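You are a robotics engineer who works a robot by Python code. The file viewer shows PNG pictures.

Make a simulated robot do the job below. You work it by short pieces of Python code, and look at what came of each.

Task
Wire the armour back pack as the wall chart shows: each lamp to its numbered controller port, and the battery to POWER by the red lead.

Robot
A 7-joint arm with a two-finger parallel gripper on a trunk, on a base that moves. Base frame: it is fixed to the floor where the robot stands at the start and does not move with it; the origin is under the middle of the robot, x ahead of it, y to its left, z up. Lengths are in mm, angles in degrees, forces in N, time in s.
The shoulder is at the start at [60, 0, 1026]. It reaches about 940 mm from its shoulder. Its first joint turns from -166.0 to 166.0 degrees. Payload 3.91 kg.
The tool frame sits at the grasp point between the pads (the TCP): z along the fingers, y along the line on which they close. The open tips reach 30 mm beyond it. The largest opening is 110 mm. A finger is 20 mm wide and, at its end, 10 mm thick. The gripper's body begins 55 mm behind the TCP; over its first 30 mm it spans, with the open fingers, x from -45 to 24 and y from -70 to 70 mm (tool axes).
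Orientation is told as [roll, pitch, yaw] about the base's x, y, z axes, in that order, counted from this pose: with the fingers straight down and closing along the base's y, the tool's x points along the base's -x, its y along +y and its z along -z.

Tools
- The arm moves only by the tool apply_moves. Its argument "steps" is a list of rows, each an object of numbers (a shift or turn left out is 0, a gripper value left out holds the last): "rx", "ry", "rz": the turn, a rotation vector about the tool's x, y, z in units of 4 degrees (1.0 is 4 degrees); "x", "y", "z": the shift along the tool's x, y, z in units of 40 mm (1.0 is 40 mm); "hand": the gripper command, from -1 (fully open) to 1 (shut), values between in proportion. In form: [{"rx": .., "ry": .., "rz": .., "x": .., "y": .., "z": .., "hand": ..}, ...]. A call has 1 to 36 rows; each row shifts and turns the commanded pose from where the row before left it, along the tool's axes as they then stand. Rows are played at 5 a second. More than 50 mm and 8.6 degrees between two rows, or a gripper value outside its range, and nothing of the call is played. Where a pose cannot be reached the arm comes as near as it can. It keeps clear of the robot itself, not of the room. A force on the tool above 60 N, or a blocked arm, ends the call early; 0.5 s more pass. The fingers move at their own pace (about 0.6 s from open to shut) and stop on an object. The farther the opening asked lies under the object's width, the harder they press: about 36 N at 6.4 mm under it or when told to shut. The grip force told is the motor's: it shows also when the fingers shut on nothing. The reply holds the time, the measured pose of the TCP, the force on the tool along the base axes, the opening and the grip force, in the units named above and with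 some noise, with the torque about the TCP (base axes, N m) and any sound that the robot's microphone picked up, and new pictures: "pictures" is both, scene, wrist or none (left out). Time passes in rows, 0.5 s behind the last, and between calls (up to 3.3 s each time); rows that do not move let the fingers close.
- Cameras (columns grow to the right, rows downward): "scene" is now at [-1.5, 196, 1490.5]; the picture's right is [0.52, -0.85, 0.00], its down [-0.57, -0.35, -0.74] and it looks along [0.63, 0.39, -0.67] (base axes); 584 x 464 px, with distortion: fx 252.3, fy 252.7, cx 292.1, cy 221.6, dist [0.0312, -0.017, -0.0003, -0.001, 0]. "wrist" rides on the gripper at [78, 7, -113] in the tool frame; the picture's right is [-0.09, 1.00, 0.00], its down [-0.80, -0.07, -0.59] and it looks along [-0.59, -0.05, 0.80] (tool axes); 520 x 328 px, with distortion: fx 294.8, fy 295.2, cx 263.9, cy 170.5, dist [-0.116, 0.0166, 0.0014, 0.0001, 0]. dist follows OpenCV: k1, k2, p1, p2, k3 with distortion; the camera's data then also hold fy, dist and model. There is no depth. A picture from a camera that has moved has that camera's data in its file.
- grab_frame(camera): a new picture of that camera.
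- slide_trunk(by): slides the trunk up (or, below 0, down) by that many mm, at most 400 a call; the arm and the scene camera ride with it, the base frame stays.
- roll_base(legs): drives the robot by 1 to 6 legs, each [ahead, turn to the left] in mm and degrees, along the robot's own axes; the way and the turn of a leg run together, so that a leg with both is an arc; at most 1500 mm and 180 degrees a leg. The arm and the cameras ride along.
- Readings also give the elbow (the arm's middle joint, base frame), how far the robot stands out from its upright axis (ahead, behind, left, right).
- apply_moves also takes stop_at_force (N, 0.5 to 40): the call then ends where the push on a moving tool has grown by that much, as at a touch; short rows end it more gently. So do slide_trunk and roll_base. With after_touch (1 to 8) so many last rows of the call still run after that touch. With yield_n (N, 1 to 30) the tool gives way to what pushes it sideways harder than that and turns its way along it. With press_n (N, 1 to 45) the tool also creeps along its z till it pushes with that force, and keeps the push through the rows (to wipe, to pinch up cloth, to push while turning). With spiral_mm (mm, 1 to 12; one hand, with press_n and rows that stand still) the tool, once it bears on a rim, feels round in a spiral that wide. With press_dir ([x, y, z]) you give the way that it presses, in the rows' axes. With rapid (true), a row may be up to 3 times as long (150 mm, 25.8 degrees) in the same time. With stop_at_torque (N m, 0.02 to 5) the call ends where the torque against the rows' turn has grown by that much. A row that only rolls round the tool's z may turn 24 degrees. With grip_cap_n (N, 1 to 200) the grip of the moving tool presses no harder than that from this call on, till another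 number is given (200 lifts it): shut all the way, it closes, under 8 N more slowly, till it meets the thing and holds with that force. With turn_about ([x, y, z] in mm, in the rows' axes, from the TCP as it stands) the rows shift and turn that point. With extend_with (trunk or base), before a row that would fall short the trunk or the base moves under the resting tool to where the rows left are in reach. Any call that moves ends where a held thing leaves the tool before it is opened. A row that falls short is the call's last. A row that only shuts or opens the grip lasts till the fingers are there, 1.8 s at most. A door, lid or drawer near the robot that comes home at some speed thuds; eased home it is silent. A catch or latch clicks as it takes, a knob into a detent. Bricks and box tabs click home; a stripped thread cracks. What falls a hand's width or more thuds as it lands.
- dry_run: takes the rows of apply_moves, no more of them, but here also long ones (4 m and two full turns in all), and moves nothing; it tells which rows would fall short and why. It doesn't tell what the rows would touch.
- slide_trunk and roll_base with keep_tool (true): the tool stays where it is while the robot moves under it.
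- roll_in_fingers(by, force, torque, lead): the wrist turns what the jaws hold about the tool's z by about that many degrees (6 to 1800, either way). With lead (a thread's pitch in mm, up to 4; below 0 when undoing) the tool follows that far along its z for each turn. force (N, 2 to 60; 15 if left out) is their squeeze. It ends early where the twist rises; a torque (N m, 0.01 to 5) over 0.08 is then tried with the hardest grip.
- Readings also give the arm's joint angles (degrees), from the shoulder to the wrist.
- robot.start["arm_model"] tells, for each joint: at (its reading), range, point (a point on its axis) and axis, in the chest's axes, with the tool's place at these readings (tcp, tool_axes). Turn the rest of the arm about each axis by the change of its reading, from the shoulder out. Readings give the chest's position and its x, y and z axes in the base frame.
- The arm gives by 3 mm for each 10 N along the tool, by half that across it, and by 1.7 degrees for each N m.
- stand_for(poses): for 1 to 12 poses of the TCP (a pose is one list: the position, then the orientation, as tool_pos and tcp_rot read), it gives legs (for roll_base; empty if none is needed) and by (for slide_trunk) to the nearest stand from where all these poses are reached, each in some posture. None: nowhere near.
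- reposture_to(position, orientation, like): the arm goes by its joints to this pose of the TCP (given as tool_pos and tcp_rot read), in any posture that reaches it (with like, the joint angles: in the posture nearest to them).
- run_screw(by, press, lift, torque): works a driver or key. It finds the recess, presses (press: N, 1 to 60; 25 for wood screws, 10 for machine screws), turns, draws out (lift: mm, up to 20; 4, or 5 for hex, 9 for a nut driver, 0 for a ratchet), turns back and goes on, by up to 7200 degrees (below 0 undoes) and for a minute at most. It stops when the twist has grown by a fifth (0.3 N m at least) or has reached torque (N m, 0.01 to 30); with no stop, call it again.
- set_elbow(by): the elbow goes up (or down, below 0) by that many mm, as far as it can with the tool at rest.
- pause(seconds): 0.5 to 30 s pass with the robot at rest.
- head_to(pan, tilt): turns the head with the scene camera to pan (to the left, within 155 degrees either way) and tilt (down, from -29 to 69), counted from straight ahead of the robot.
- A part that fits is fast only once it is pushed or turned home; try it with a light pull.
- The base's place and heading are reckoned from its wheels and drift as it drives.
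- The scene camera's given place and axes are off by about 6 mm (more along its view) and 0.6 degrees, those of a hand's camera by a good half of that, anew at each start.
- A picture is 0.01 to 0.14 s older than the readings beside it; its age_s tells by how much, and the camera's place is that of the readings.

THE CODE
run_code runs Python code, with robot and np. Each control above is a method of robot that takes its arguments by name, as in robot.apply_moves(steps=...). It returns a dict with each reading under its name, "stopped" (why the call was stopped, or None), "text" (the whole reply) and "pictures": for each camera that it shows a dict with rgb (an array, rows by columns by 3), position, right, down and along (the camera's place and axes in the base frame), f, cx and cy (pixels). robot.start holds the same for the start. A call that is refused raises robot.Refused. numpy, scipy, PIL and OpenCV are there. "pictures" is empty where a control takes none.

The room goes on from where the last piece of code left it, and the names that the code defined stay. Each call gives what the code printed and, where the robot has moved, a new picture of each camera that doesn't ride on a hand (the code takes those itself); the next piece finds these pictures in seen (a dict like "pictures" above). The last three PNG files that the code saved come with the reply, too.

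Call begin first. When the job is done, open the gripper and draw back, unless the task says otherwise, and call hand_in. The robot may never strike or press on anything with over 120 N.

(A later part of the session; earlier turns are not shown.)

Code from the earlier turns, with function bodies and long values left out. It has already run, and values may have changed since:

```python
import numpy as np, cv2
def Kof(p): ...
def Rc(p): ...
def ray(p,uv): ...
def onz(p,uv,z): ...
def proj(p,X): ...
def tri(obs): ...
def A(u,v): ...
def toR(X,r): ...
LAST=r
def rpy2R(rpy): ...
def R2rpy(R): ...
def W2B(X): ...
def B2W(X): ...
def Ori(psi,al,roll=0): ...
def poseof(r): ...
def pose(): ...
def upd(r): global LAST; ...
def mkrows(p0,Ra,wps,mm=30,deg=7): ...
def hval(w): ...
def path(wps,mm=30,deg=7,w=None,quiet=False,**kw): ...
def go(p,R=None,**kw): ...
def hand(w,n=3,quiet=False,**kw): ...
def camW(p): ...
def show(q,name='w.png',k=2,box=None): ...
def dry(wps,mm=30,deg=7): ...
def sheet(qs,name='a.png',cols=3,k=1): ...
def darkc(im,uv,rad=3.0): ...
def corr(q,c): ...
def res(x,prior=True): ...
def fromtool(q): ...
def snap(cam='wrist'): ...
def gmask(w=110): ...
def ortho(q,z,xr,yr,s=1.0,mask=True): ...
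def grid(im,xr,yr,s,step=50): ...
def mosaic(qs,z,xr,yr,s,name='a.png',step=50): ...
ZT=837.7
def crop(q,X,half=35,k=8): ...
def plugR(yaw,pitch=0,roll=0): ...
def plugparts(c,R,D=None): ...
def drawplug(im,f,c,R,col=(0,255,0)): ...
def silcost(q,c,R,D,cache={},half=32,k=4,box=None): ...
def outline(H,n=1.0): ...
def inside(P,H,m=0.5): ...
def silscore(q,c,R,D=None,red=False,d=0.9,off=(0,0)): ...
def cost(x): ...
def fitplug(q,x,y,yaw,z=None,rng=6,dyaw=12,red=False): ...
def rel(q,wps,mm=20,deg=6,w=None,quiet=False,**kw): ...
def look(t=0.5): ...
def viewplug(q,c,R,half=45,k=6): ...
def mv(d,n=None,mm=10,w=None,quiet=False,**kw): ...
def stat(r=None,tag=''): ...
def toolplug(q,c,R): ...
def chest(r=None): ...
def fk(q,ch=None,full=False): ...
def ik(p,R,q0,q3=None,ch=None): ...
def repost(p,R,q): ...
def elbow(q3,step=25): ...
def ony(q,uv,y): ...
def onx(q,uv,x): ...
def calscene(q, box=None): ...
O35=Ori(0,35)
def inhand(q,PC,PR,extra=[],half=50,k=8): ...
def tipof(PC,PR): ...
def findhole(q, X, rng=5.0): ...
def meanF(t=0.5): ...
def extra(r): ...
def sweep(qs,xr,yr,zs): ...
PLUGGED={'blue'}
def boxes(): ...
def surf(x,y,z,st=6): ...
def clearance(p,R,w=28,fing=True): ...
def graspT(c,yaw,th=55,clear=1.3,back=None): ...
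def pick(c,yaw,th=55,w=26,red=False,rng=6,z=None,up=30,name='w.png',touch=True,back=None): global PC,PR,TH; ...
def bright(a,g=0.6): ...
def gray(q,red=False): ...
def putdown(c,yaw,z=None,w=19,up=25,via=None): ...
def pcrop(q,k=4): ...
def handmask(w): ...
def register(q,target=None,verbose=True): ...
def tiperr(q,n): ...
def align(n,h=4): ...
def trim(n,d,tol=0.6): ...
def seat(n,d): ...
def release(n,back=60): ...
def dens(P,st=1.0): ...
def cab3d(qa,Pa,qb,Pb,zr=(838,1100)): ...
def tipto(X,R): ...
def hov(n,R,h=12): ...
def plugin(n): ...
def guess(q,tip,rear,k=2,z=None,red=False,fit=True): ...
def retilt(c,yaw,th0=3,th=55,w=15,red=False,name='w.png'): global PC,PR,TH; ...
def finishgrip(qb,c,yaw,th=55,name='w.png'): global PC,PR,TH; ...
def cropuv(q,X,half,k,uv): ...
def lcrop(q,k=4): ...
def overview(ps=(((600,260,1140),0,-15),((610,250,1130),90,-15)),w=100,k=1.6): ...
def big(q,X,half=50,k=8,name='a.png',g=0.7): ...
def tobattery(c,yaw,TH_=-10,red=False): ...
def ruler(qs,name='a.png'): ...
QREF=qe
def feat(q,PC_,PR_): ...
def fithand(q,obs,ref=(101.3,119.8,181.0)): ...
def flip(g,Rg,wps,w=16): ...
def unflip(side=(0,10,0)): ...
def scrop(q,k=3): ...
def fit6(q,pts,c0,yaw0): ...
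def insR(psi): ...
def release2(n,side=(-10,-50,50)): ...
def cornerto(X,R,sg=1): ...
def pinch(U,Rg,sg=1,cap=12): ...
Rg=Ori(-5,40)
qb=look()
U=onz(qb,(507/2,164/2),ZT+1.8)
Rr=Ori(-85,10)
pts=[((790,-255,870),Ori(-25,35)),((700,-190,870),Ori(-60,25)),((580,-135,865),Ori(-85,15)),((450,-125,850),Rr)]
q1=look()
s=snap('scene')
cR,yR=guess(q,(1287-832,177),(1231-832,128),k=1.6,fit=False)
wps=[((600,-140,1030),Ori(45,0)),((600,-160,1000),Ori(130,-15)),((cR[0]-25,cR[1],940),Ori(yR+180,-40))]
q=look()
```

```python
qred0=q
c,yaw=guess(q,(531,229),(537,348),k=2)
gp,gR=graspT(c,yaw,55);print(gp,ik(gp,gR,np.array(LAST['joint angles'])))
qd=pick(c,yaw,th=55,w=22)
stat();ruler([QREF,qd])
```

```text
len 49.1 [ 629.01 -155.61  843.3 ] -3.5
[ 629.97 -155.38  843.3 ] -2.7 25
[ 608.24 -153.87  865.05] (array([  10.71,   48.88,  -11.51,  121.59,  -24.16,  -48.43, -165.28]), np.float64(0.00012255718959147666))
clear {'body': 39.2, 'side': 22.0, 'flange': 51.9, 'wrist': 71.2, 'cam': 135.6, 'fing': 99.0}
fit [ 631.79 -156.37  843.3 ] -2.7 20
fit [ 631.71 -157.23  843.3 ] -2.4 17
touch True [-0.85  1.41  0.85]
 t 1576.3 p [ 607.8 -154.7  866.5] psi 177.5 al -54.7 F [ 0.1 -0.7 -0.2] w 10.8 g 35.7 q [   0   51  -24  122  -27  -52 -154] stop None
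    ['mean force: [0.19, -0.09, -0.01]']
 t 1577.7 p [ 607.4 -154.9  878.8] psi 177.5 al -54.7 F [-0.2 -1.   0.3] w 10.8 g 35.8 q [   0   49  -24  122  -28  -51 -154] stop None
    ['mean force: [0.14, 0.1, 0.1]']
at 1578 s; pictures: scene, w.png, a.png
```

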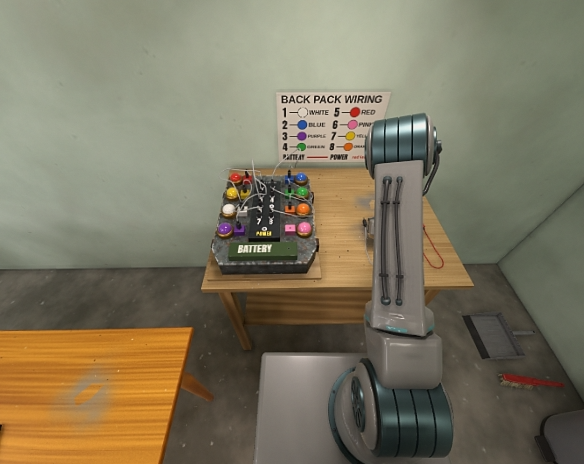

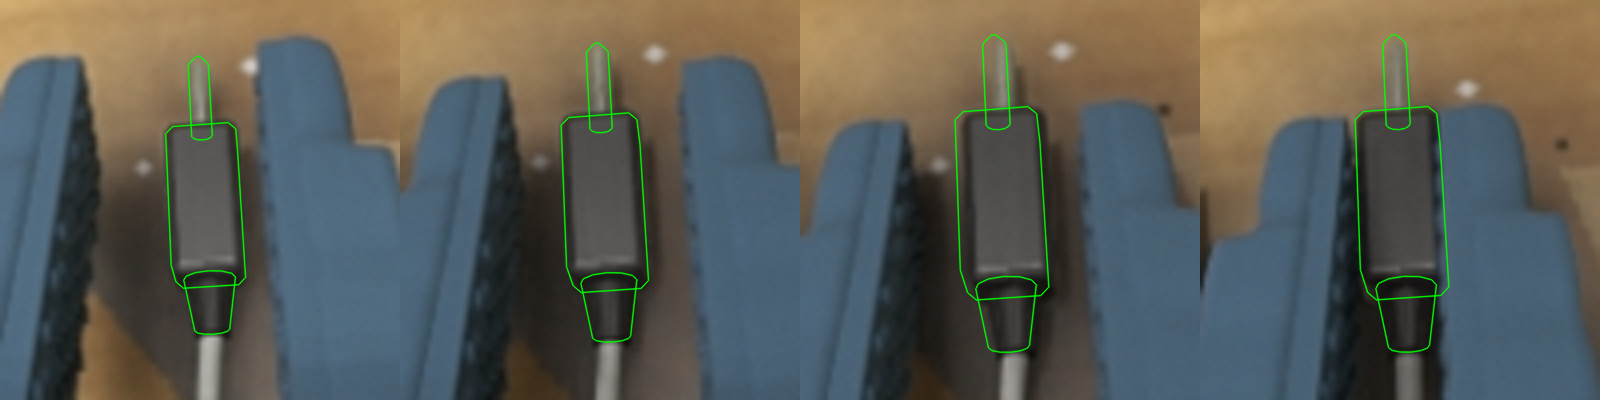

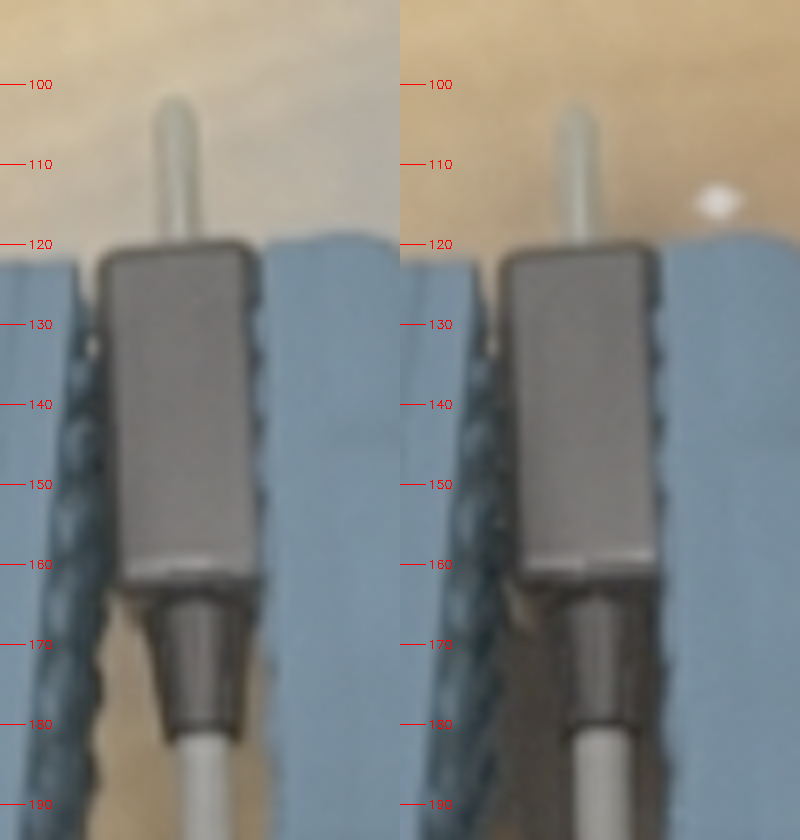

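```python
PC,PR=fithand(qd,(101.6,119.7,180.3))
go((605,-150,960),Ori(165,-40),mm=15)
wps=[((595,-140,1040),Ori(110,-10)),((600,-110,1130),Ori(50,20)),((630,-70,1220),O35),((635,-20,1222),O35)]
print(dry(wps))
r=path(wps,mm=15,deg=6);q=look(1.0);s=snap('scene');sheet([scrop(s,3)],'s.png',cols=1);show(q,'w.png',1.6)
```

```text
hand [ 0.17  1.22 -0.08] [ 0.07 -0.24  0.16  0.31 -0.11]
 t 1579.5 p [ 603.8 -151.2  961.2] psi 164.9 al -40.3 F [-0.2  0.2 -0.8] w 10.8 g 35.5 q [   0   32  -19  120  -37  -13 -138] stop None
every row is in reach
 t 1587.2 p [ 634.7  -19.9 1220.4] psi 0.2 al 35.0 F [-0.1 -0.2  0.1] w 10.8 g 35.7 q [ -7  12 -12  96   7  38  -8] stop None
at 1588 s; pictures: scene, s.png, w.png
```

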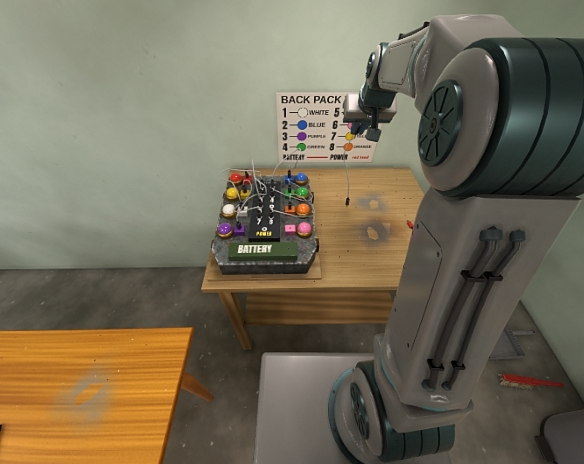

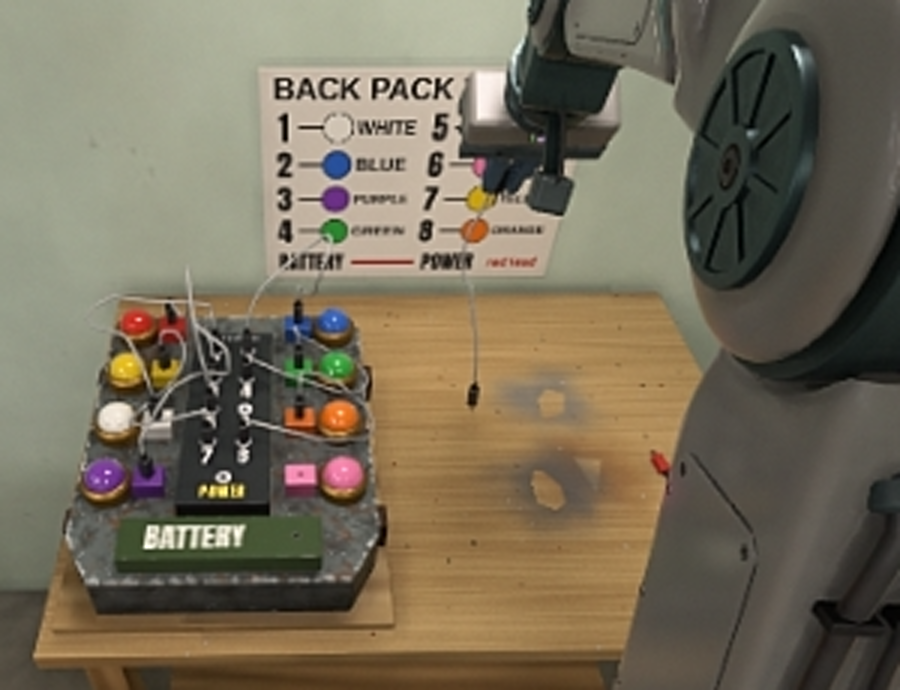

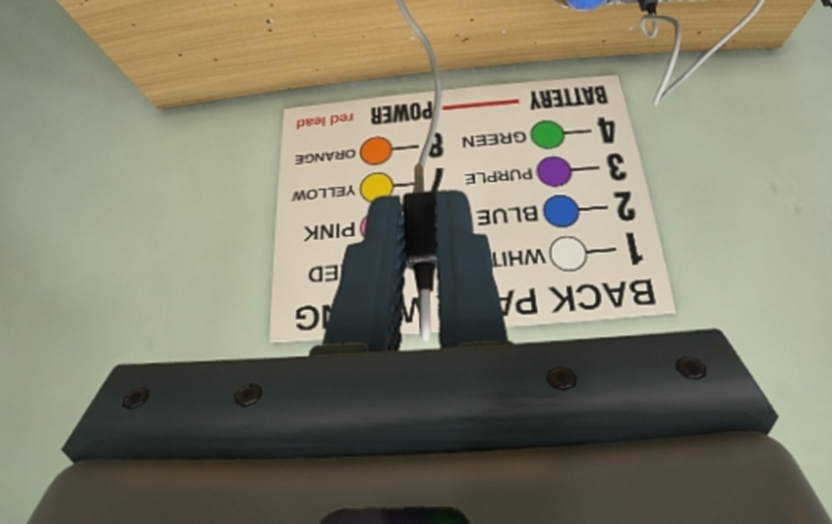

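```python
wps=[((620,-12,1190),O35),((570,-12,1160),Ori(0,30)),((500,-12,1105),Ori(0,12)),((420,-8,1030),Ori(0,-15)),((355,-5,965),Ori(0,-40)),((300,0,940),Ori(0,-50))]
print(dry(wps));print(clearance(np.array((300,0,940.)),Ori(0,-50),11))
r=path(wps,mm=12,deg=6)
RI=insR(0);print(hov('pink',RI))
wps=[((380,0,990),Ori(0,-30)),((460,50,1030),Ori(0,0)),((490,110,1030),Ori(0,20))]
print(dry(wps))
r=path(wps,mm=15,deg=6);q=look(.5);s=snap('scene');sheet([scrop(s,3)],'s.png',cols=1);show(q,'w.png',1.6)
```

```text
every row is in reach
{'body': 71.0, 'side': 71.4, 'flange': 73.0, 'wrist': 82.9, 'cam': 166.3, 'fing': 99.0}
 t 1599.7 p [301.2   1.3 941.4] psi -0.1 al -49.8 F [-0.5  0.2  0.4] w 10.8 g 35.8 q [-10  34 -11 126   4  70  -5] stop None
[504.95 159.62 998.52]
every row is in reach
 t 1604.8 p [ 492.2  109.  1028.4] psi -0.1 al 19.8 F [ 0.5  0.4 -0.3] w 10.8 g 36.4 q [-27  12 -11 126  -7  23  23] stop None
at 1605 s; pictures: scene, s.png, w.png
```

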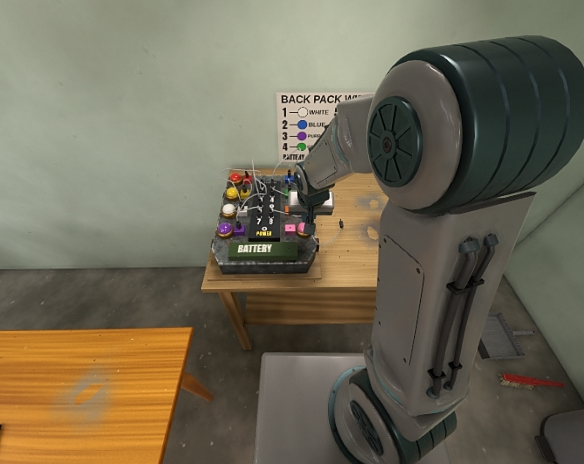

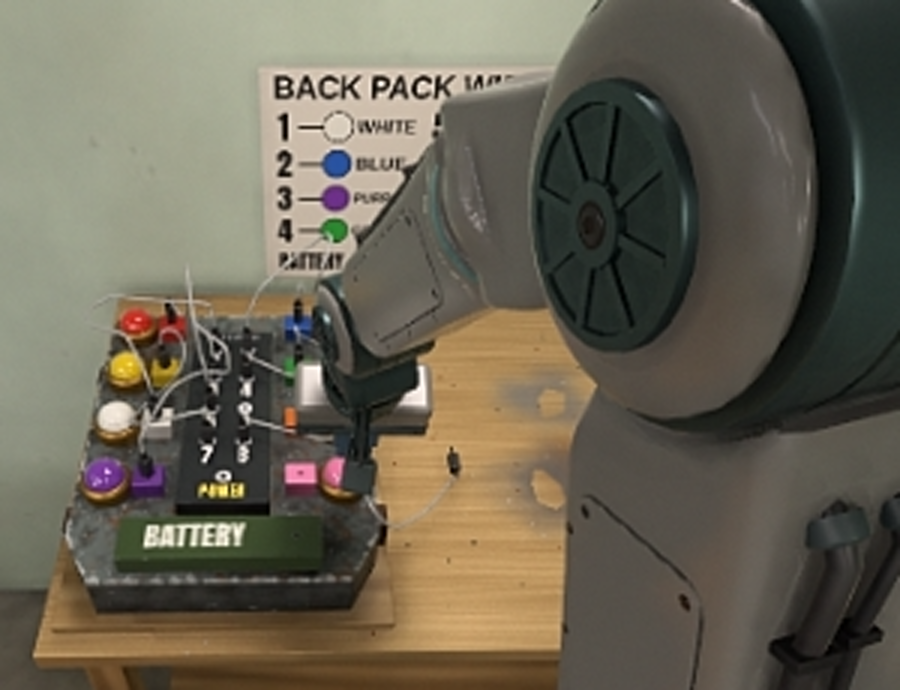

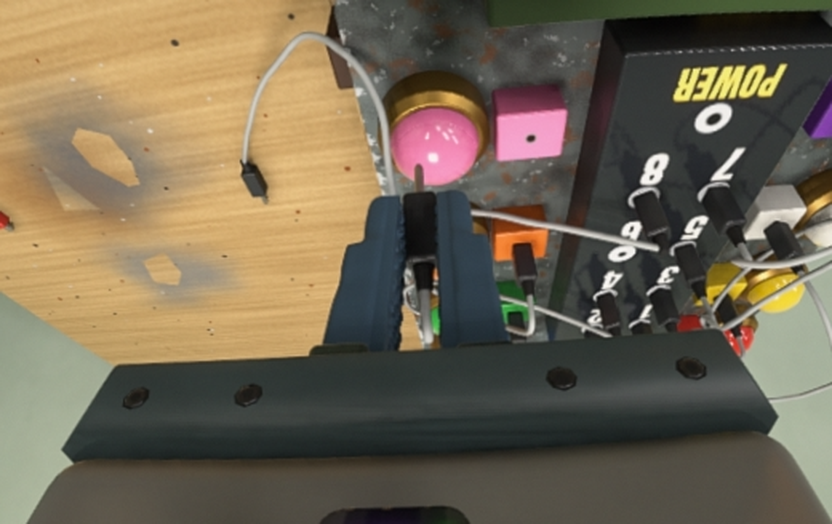

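```python
RI=insR(-15)
wps=[(hov('pink',RI,35)+[-5,-10,0],RI),(hov('pink',RI,12),RI)]
print(dry(wps+[(hov('pink',RI,-15),RI)]),clearance(hov('pink',RI,-15),RI,11))
r=path(wps,mm=10,deg=5,stop_at_force=3.5)
d=align('pink')
show(snap(),'a.png',1.6);stat()
```

```text
every row is in reach {'body': 59.5, 'side': 77.4, 'flange': 90.9, 'wrist': 130.9, 'cam': 73.4, 'fing': 4.0}
 t 1609.0 p [504.7 164.9 998.2] psi -14.9 al 33.9 F [ 0.7 -0.   0.5] w 10.8 g 35.5 q [-67  25 -43 127 -35  11  78] stop None
reg [ 0.78 -0.67 -3.37 -0.04 -0.01  0.08] {'P': 0.3, 'p6': 6.6, 'pink': 0.1}
err [-2.18  1.1  -9.47]
reg [ 0.81 -0.21 -1.19 -0.02 -0.01  0.01] {'P': 0.1, 'pink': 0.1}
err [ 0.35 -0.32 -4.61]
 t 1610.9 p [503.5 164.5 994.1] psi -14.9 al 33.9 F [ 0.  -0.2 -0.5] w 10.8 g 36.1 q [-68  26 -44 128 -35  10  79] stop None
    ['mean force: [0.67, 0.5, -0.13]']
at 1611 s; pictures: scene, w.png, a.png
```

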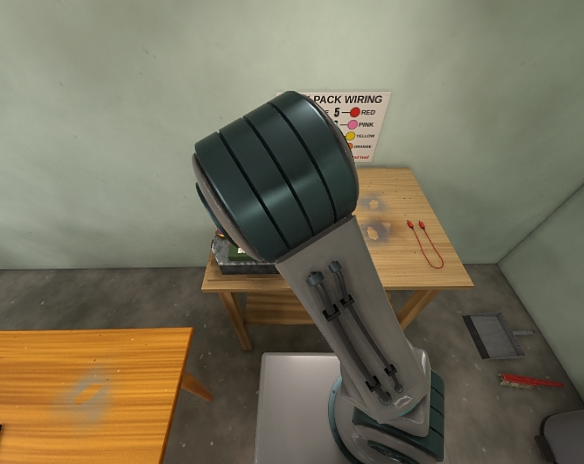

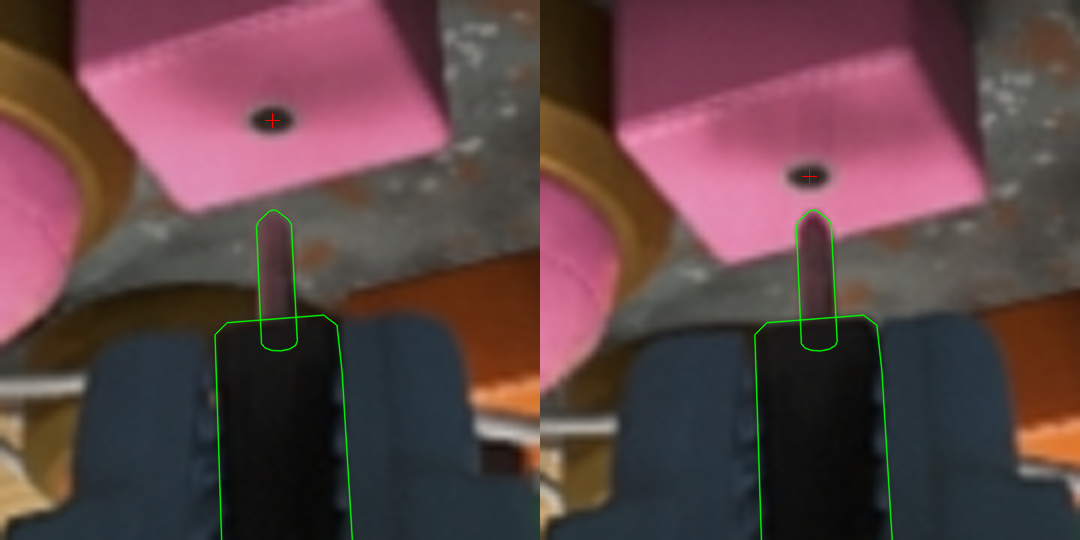

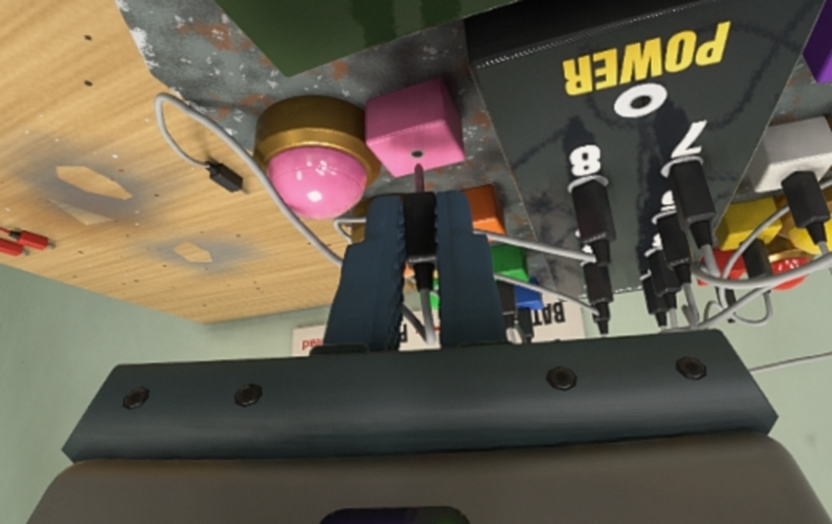

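```python
d=trim('pink',d);ok=seat('pink',d);print(ok)
if ok:
    PLUGGED.add('pink');hand(18,quiet=True)
    r=mv(-pose()[1][:,2]*45,mm=8,stop_at_force=4)
    q=look();show(q,'a.png',1.6)
```

```text
first False [ 0.35 -0.26  0.58] depth 4.9
[(5.2, 4.7), (4.6, 10.8), (4.7, 13.3), (4.7, 15.7), (4.9, 20.8), (5.0, 25.8)] [-1.32  0.31 25.79]
False
at 1619 s; pictures: scene, w.png
```

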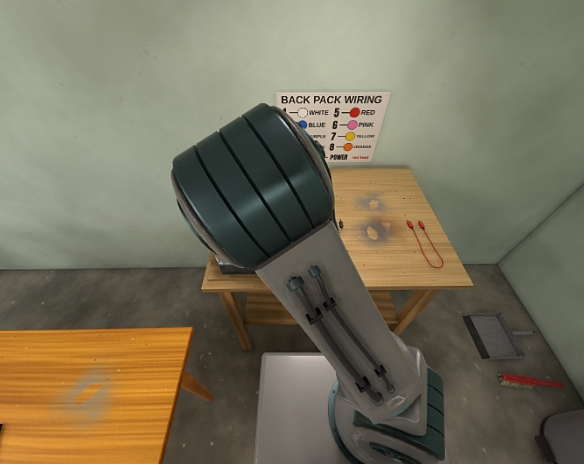

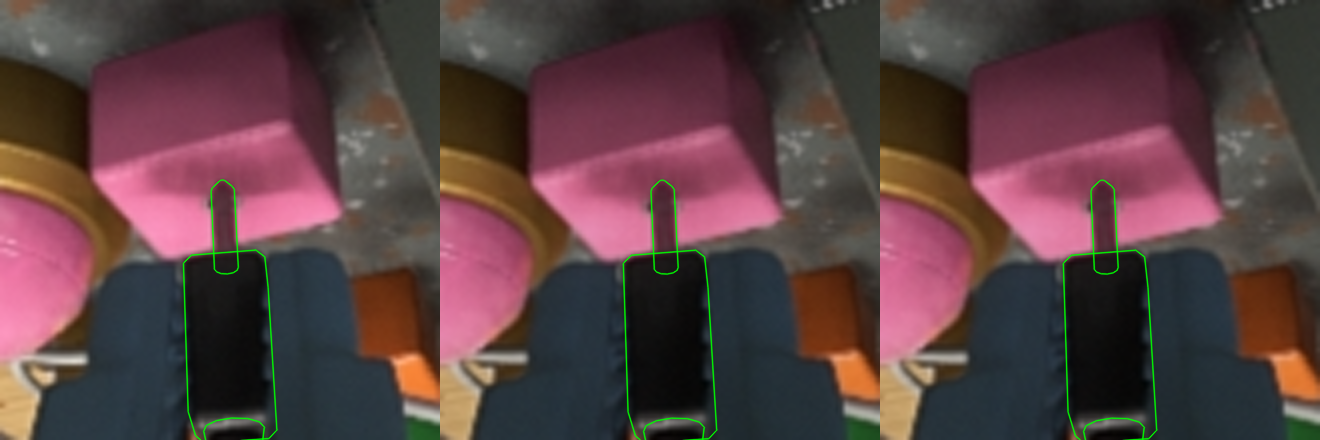

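```python
qc=look();big(qc,qc['T'][0]+qc['T'][1]@tipof(PC,PR),half=20,k=24,name='a.png',g=0.8)
for i in range(12):
    F=meanF()
    if F[2]<1.2: break
    mv([0,0,float(np.clip(F[2]*0.35,1,4))],quiet=True)
qc2=look();print(F,qc['T'][0],qc2['T'][0])
big(qc2,qc2['T'][0]+qc2['T'][1]@tipof(PC,PR),half=20,k=24,name='b.png',g=0.8)
mv([0,0,4],quiet=True);q=look();big(q,q['T'][0]+q['T'][1]@tipof(PC,PR),half=20,k=24,name='c.png',g=0.8);stat()
```

```text
[-0.18  0.05  0.03] [501.8  166.3  983.49] [503.56 164.85 985.14]
 t 1624.7 p [501.5 164.1 989.5] psi -14.9 al 33.7 F [ 0.2 -0.1  0. ] w 10.8 g 36.0 q [-68  27 -44 128 -34  10  79] stop None
    ['mean force: [-0.04, -0.12, -0.32]']
at 1625 s; pictures: scene, a.png, b.png, c.png
```

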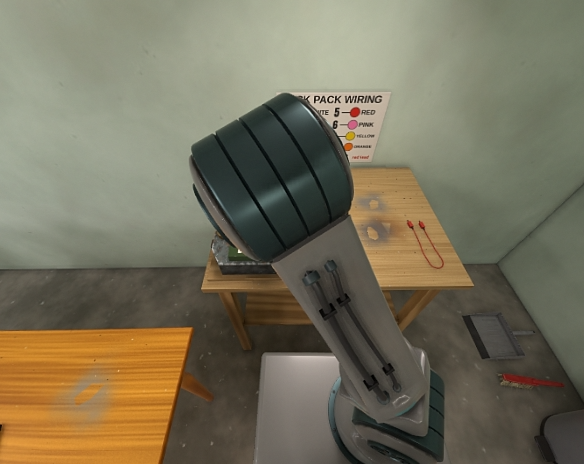

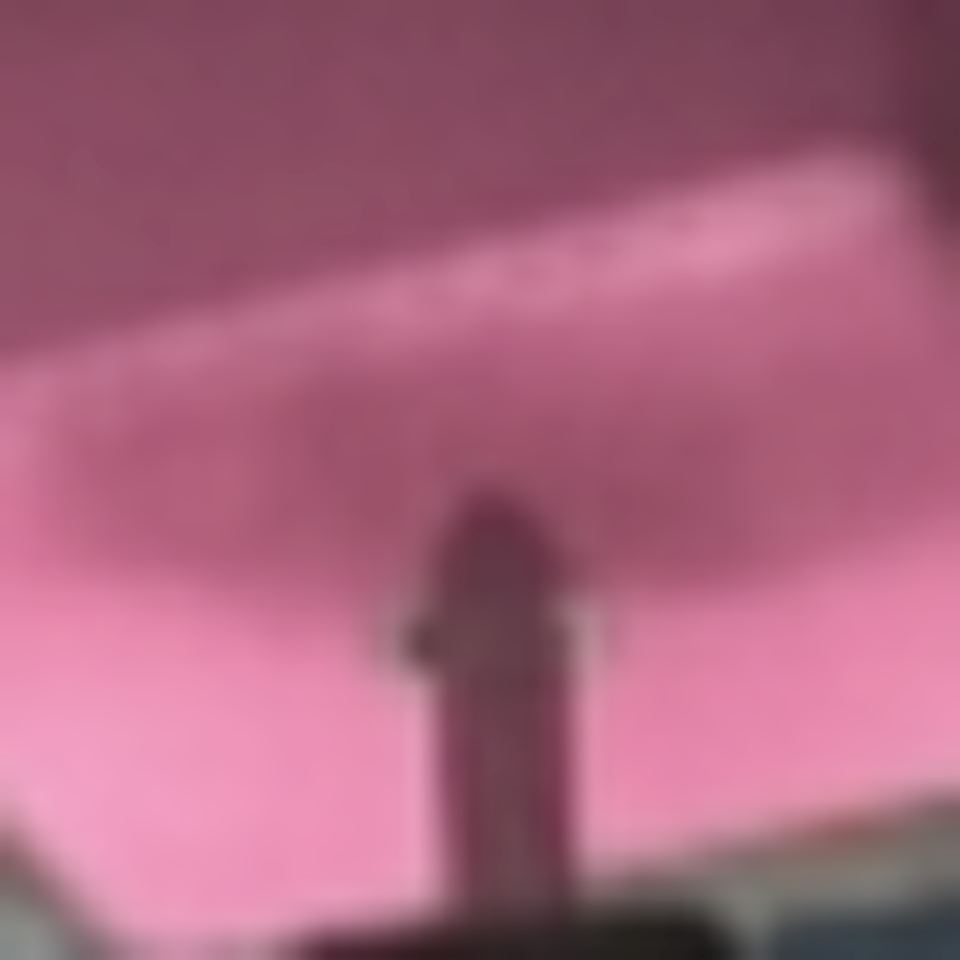

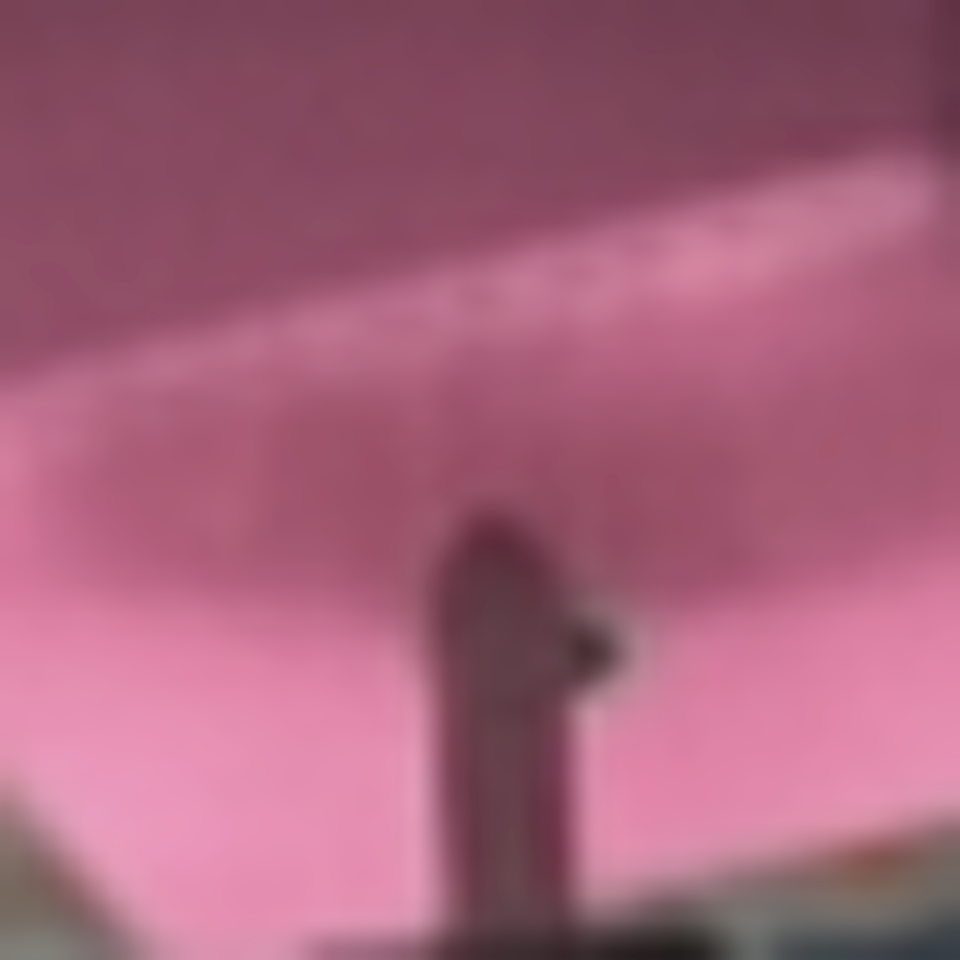

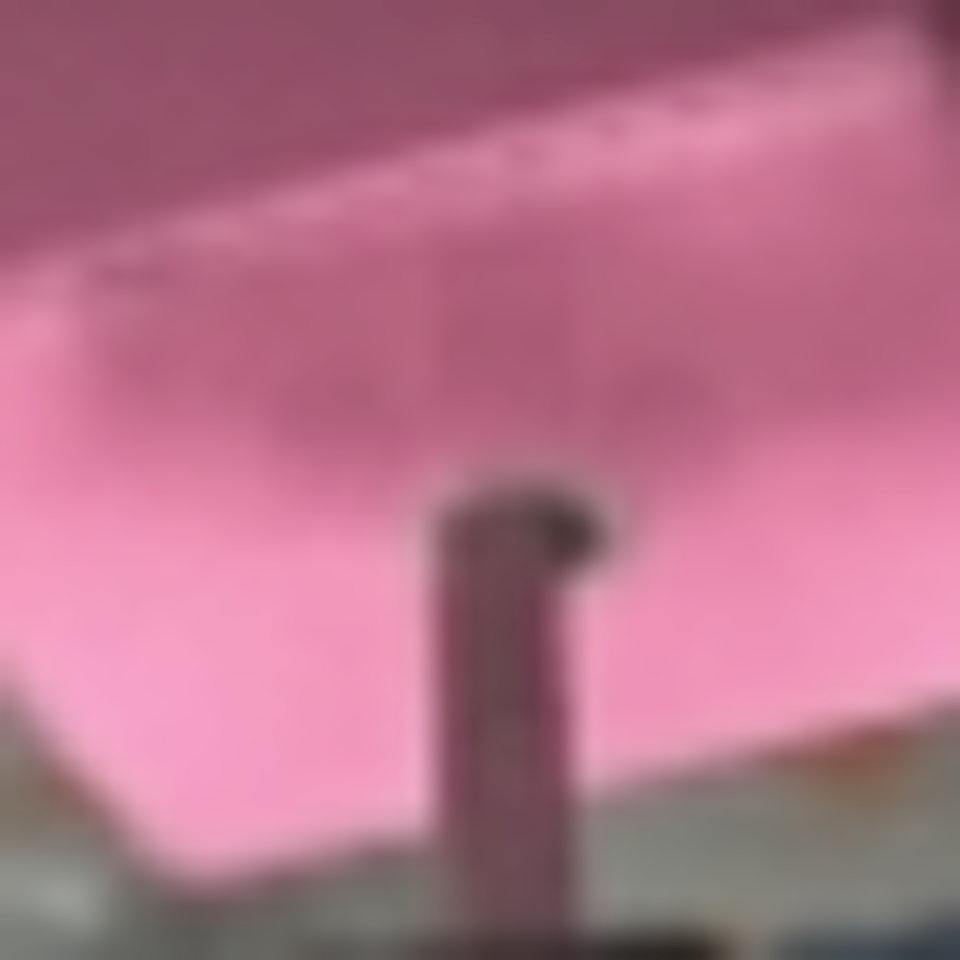

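```python
def miss(q,n,tip,hole):
    ut=proj(q,q['T'][0]+q['T'][1]@tipof(PC,PR))[0];z=(q['T'][0]+q['T'][1]@tipof(PC,PR))[2]
    return onz(q,ut+(np.array(hole)-tip)/24,z)-onz(q,ut,z)
m=miss(qc2,'pink',(493,512),(528,652));print(m)
mv([m[0]*.95,m[1]*.95,0],quiet=True);q=look()
def tipview(q,k=16,g=0.7): return bright(crop(q,q['T'][0]+q['T'][1]@tipof(PC,PR),20,k)[0],g)
F0=meanF();ims=[tipview(q)]
for i in range(6):
    mv([0,0,-1.3],quiet=True);F=meanF()-F0;print(F,pose()[0])
    if i%2 or F[2]>2.5: ims.append(tipview(snap()))
    if F[2]>2.5: break
sheet(ims,'a.png',cols=2)
```

```text
[ 6.52 -1.39  0.  ]
[-0.02  0.57 -0.13] [507.15 161.98 987.  ]
[-0.18  0.16 -0.38] [506.69 163.8  985.4 ]
[-0.29 -0.02  0.03] [506.94 163.62 985.3 ]
[ 0.06  0.05 -0.13] [507.45 163.24 983.6 ]
[0.06 2.34 1.27] [506.43 163.99 982.5 ]
[0.66 3.   2.29] [506.43 163.99 982.  ]
at 1633 s; pictures: scene, a.png
```

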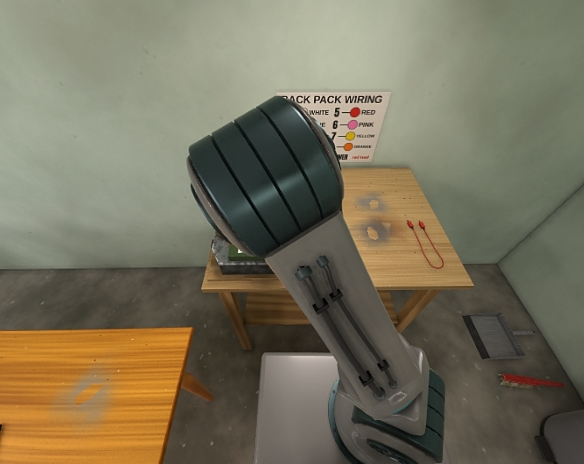

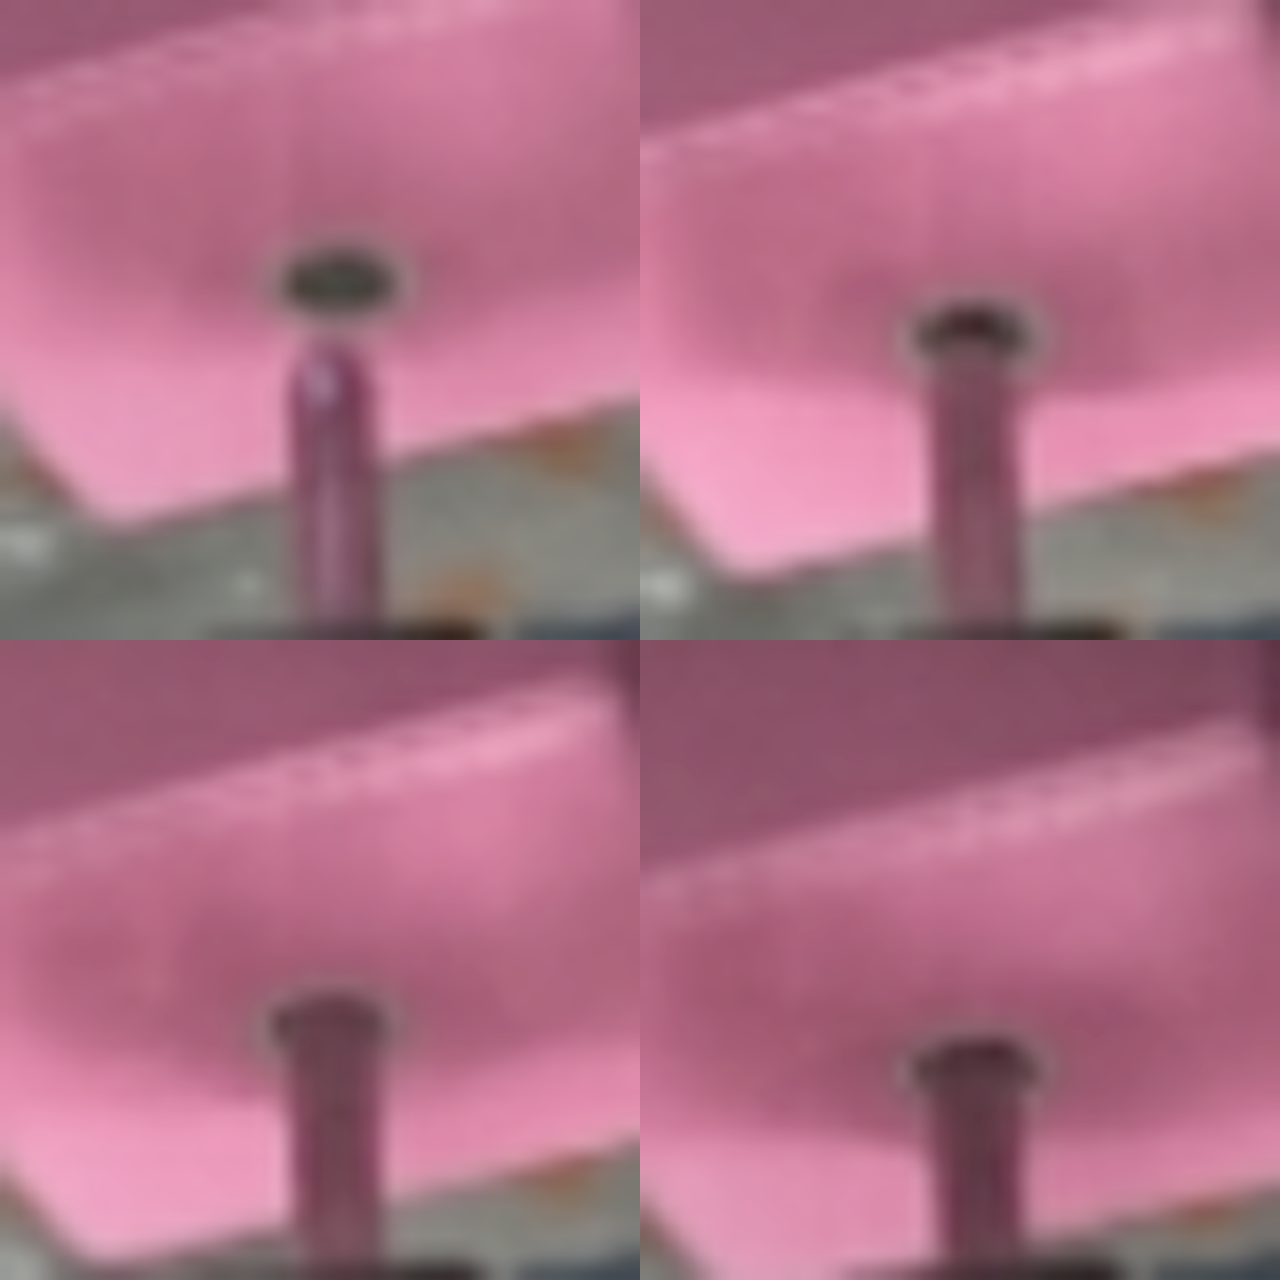

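```python
def home(n,F0,dep0,fmax=23,fend=16,nmax=22):
    z0=pose()[0][2]+dep0;F=meanF()-F0;q1=snap();heard=[];log=[]
    for i in range(nmax):
        lat=np.clip(F[:2]*0.25,-.6,.6);st=2.0 if F[2]<8 else 1.5
        r=mv([lat[0],lat[1],-st],n=1,quiet=True);ex=extra(r);F=meanF()-F0;ex+=extra(LAST);dep=z0-pose()[0][2]
        log.append((round(dep,1),round(F[2],1)));heard+=ex
        if ex: print(i,ex,F)
        if (any('snap' in h for h in heard) and F[2]>fend) or F[2]>fmax: break
    print([(float(a),float(b)) for a,b in log],F);q2=snap()
    ok=any('snap' in h for h in heard)
    if ok:
        for i in range(14):
            lat=np.clip(F[:2]*0.2,-.6,.6);up=float(np.clip((F[2]+2.5)*0.45,0.6,5))
            r=mv([lat[0],lat[1],up],n=1,quiet=True);ex=extra(r);F=meanF()-F0
            if ex: print('pull',ex)
            if F[2]<-1.8: break
        print('pull',F,'depth',round(z0-pose()[0][2],1));q3=snap()
        mv([0,0,-1.5],quiet=True)
    else: q3=q2
    sheet([inhand(q,PC,PR,half=55,k=4) for q in(q1,q2,q3)],'w.png',cols=3)
    return ok
ok=home('pink',F0,3.0);print(ok)
if ok:
    PLUGGED.add('pink');hand(18,quiet=True)
    r=mv(-pose()[1][:,2]*45,mm=8,stop_at_force=4)
    q=look();show(q,'a.png',1.6)
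```

```text
6 ['heard: snap'] [0.26 0.57 9.1 ]
[(5.9, 2.8), (7.1, 3.9), (8.1, 6.7), (8.7, 9.1), (10.6, 11.3), (12.0, 8.7), (12.9, 9.1), (13.4, 10.7), (13.4, 13.4), (13.6, 18.0)] [-0.32 -0.11 18.01]
pull [-1.96  0.91 -3.23] depth 13.1
True
 t 1648.4 p [ 483.7  170.3 1007.4] psi -14.8 al 33.6 F [0.5 0.4 0.4] w 18.1 g 0.0 q [-74  23 -47 129 -34  13  79] stop None
at 1649 s; pictures: scene, w.png, a.png
```

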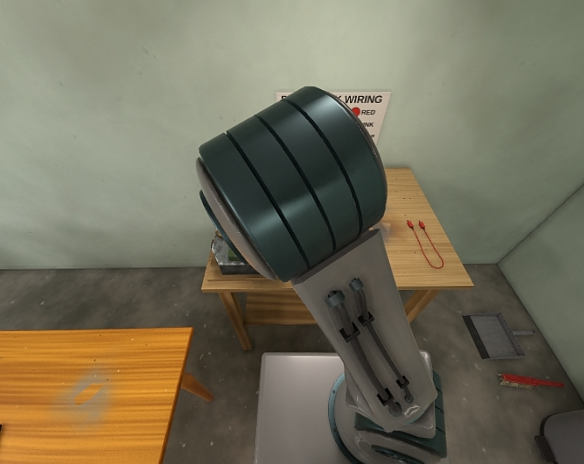

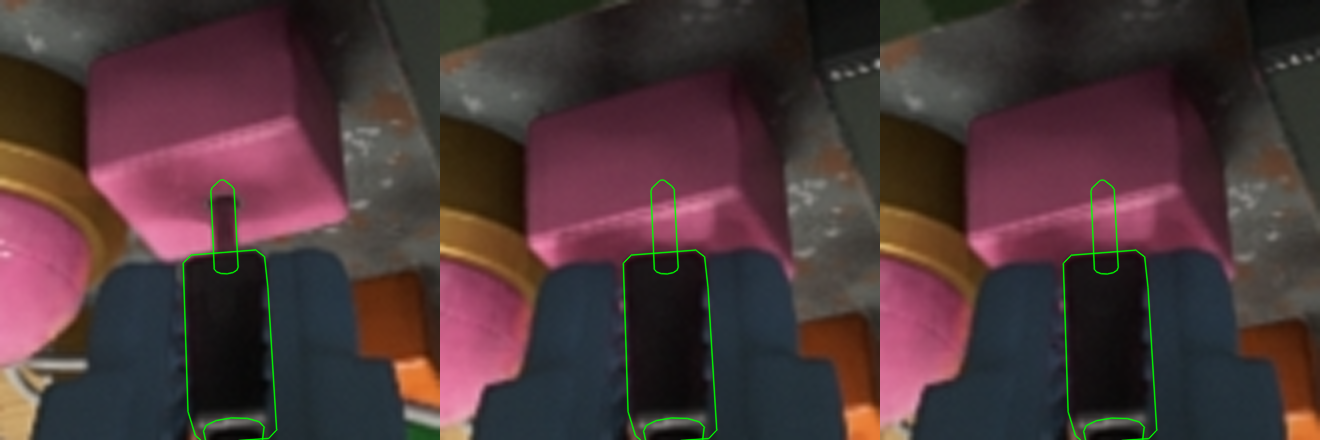

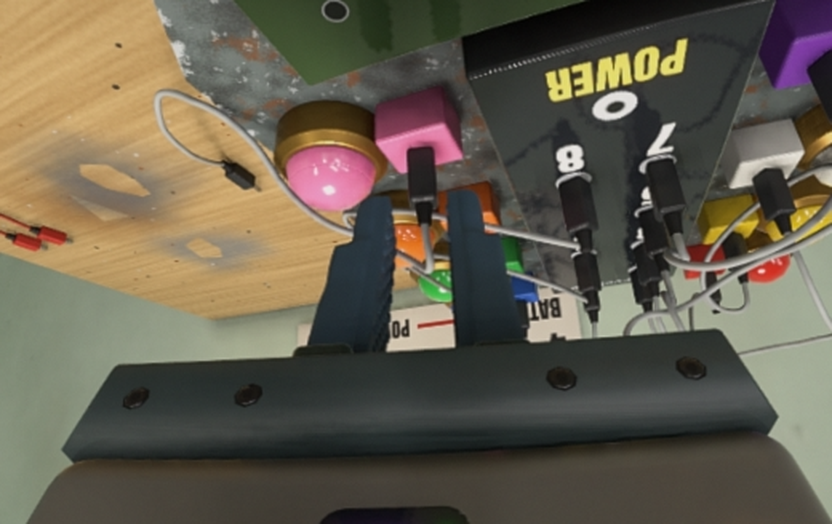

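```python
cm=onz(q,(238/1.6,175/1.6),ZT+5);print(cm)
wps=[((500,165,1060),Ori(-10,15)),((570,60,1095),Ori(20,5))]
print(dry(wps));r=path(wps,mm=20,deg=6)
elbow(-15)
wps=[((600,-20,1090),Ori(90,0)),((600,-25,1020),Ori(160,-25)),((cm[0]-15,cm[1],945),Ori(180,-35))]
print(dry(wps))
r=path(wps,mm=25,deg=7,w=30);q=look();show(q,'w.png',2)
```

```text
[626.38 -32.1  842.7 ]
every row is in reach
 t 1651.5 p [ 569.3   59.1 1095. ] psi 19.7 al 5.0 F [-0.1  0.3 -0.5] w 18.1 g 0.0 q [-15  21 -11  98   6  57 -18] stop None
 t 1652.2 p [ 570.3   58.  1095.2] psi 19.8 al 5.0 F [-0.5  0.4  0.5] w 18.1 g 0.0 q [-17  21 -14  98   8  57 -19] stop None
every row is in reach
 t 1657.8 p [610.9 -34.2 943.4] psi -179.9 al -34.7 F [-0.2 -0.7  0. ] w 30.0 g 0.1 q [   0   31   -4  119  -41   -7 -142] stop None
at 1658 s; pictures: scene, w.png
```

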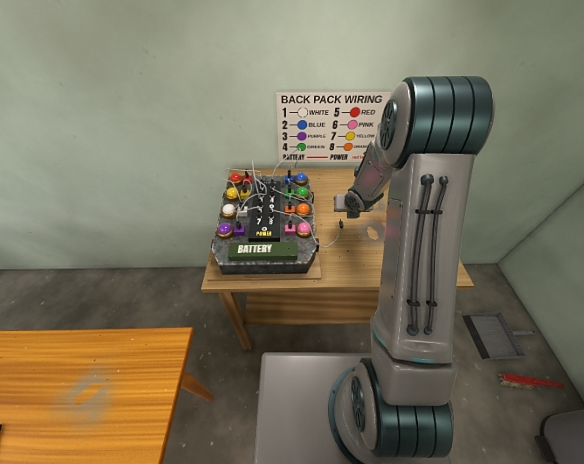

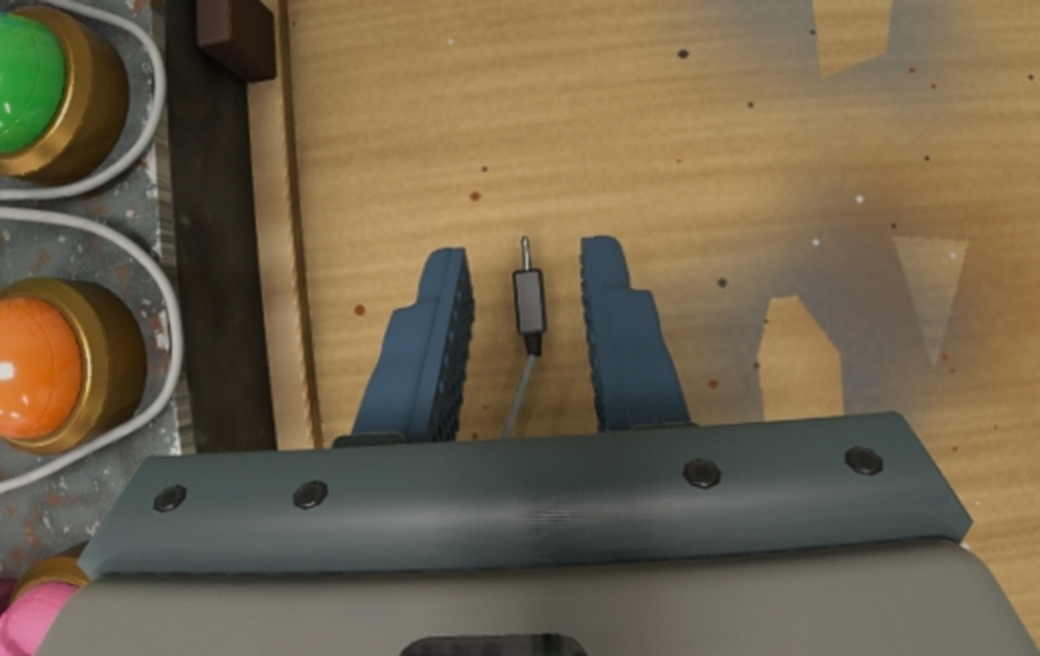

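```python
c,yaw=guess(q,(525,235),(534,356),k=2)
gp,gR=graspT(c,yaw,55);print(gp,ik(gp,gR,np.array(LAST['joint angles'])));print(dry([(gp+[0,0,30],gR),(gp,gR)]))
qd=pick(c,yaw,th=55,w=22)
stat();ruler([QREF,qd])
```

```text
len 49.1 [622.15 -28.01 843.3 ] 0.2
[623.01 -27.79 843.3 ] 0.6 49
[601.22 -27.52 865.05] (array([ -10.36,   48.22,  -16.2 ,  127.63,  -10.18,  -50.92, -164.36]), np.float64(0.0001485893892943241))
every row is in reach
clear {'body': 24.2, 'side': 22.0, 'flange': 51.9, 'wrist': 52.0, 'cam': 108.1, 'fing': 67.3}
fit [624.08 -27.62 843.3 ] 0.6 47
fit [625.51 -27.16 843.3 ] 0.7 47
touch True [-2.17 -1.46  0.65]
 t 1666.0 p [600.4 -29.4 866.1] psi -179.3 al -54.9 F [ 0.3 -0.2 -0.7] w 10.5 g 36.4 q [ -21   51  -28  128  -14  -52 -153] stop None
    ['mean force: [-0.17, 0.41, 0.02]']
 t 1667.3 p [601.6 -29.5 879.4] psi -179.3 al -54.9 F [-0.5 -0.8  0.1] w 10.5 g 35.8 q [ -22   49  -29  128  -15  -51 -153] stop None
    ['mean force: [0.24, 0.32, -0.34]']
at 1667 s; pictures: scene, w.png, a.png
```

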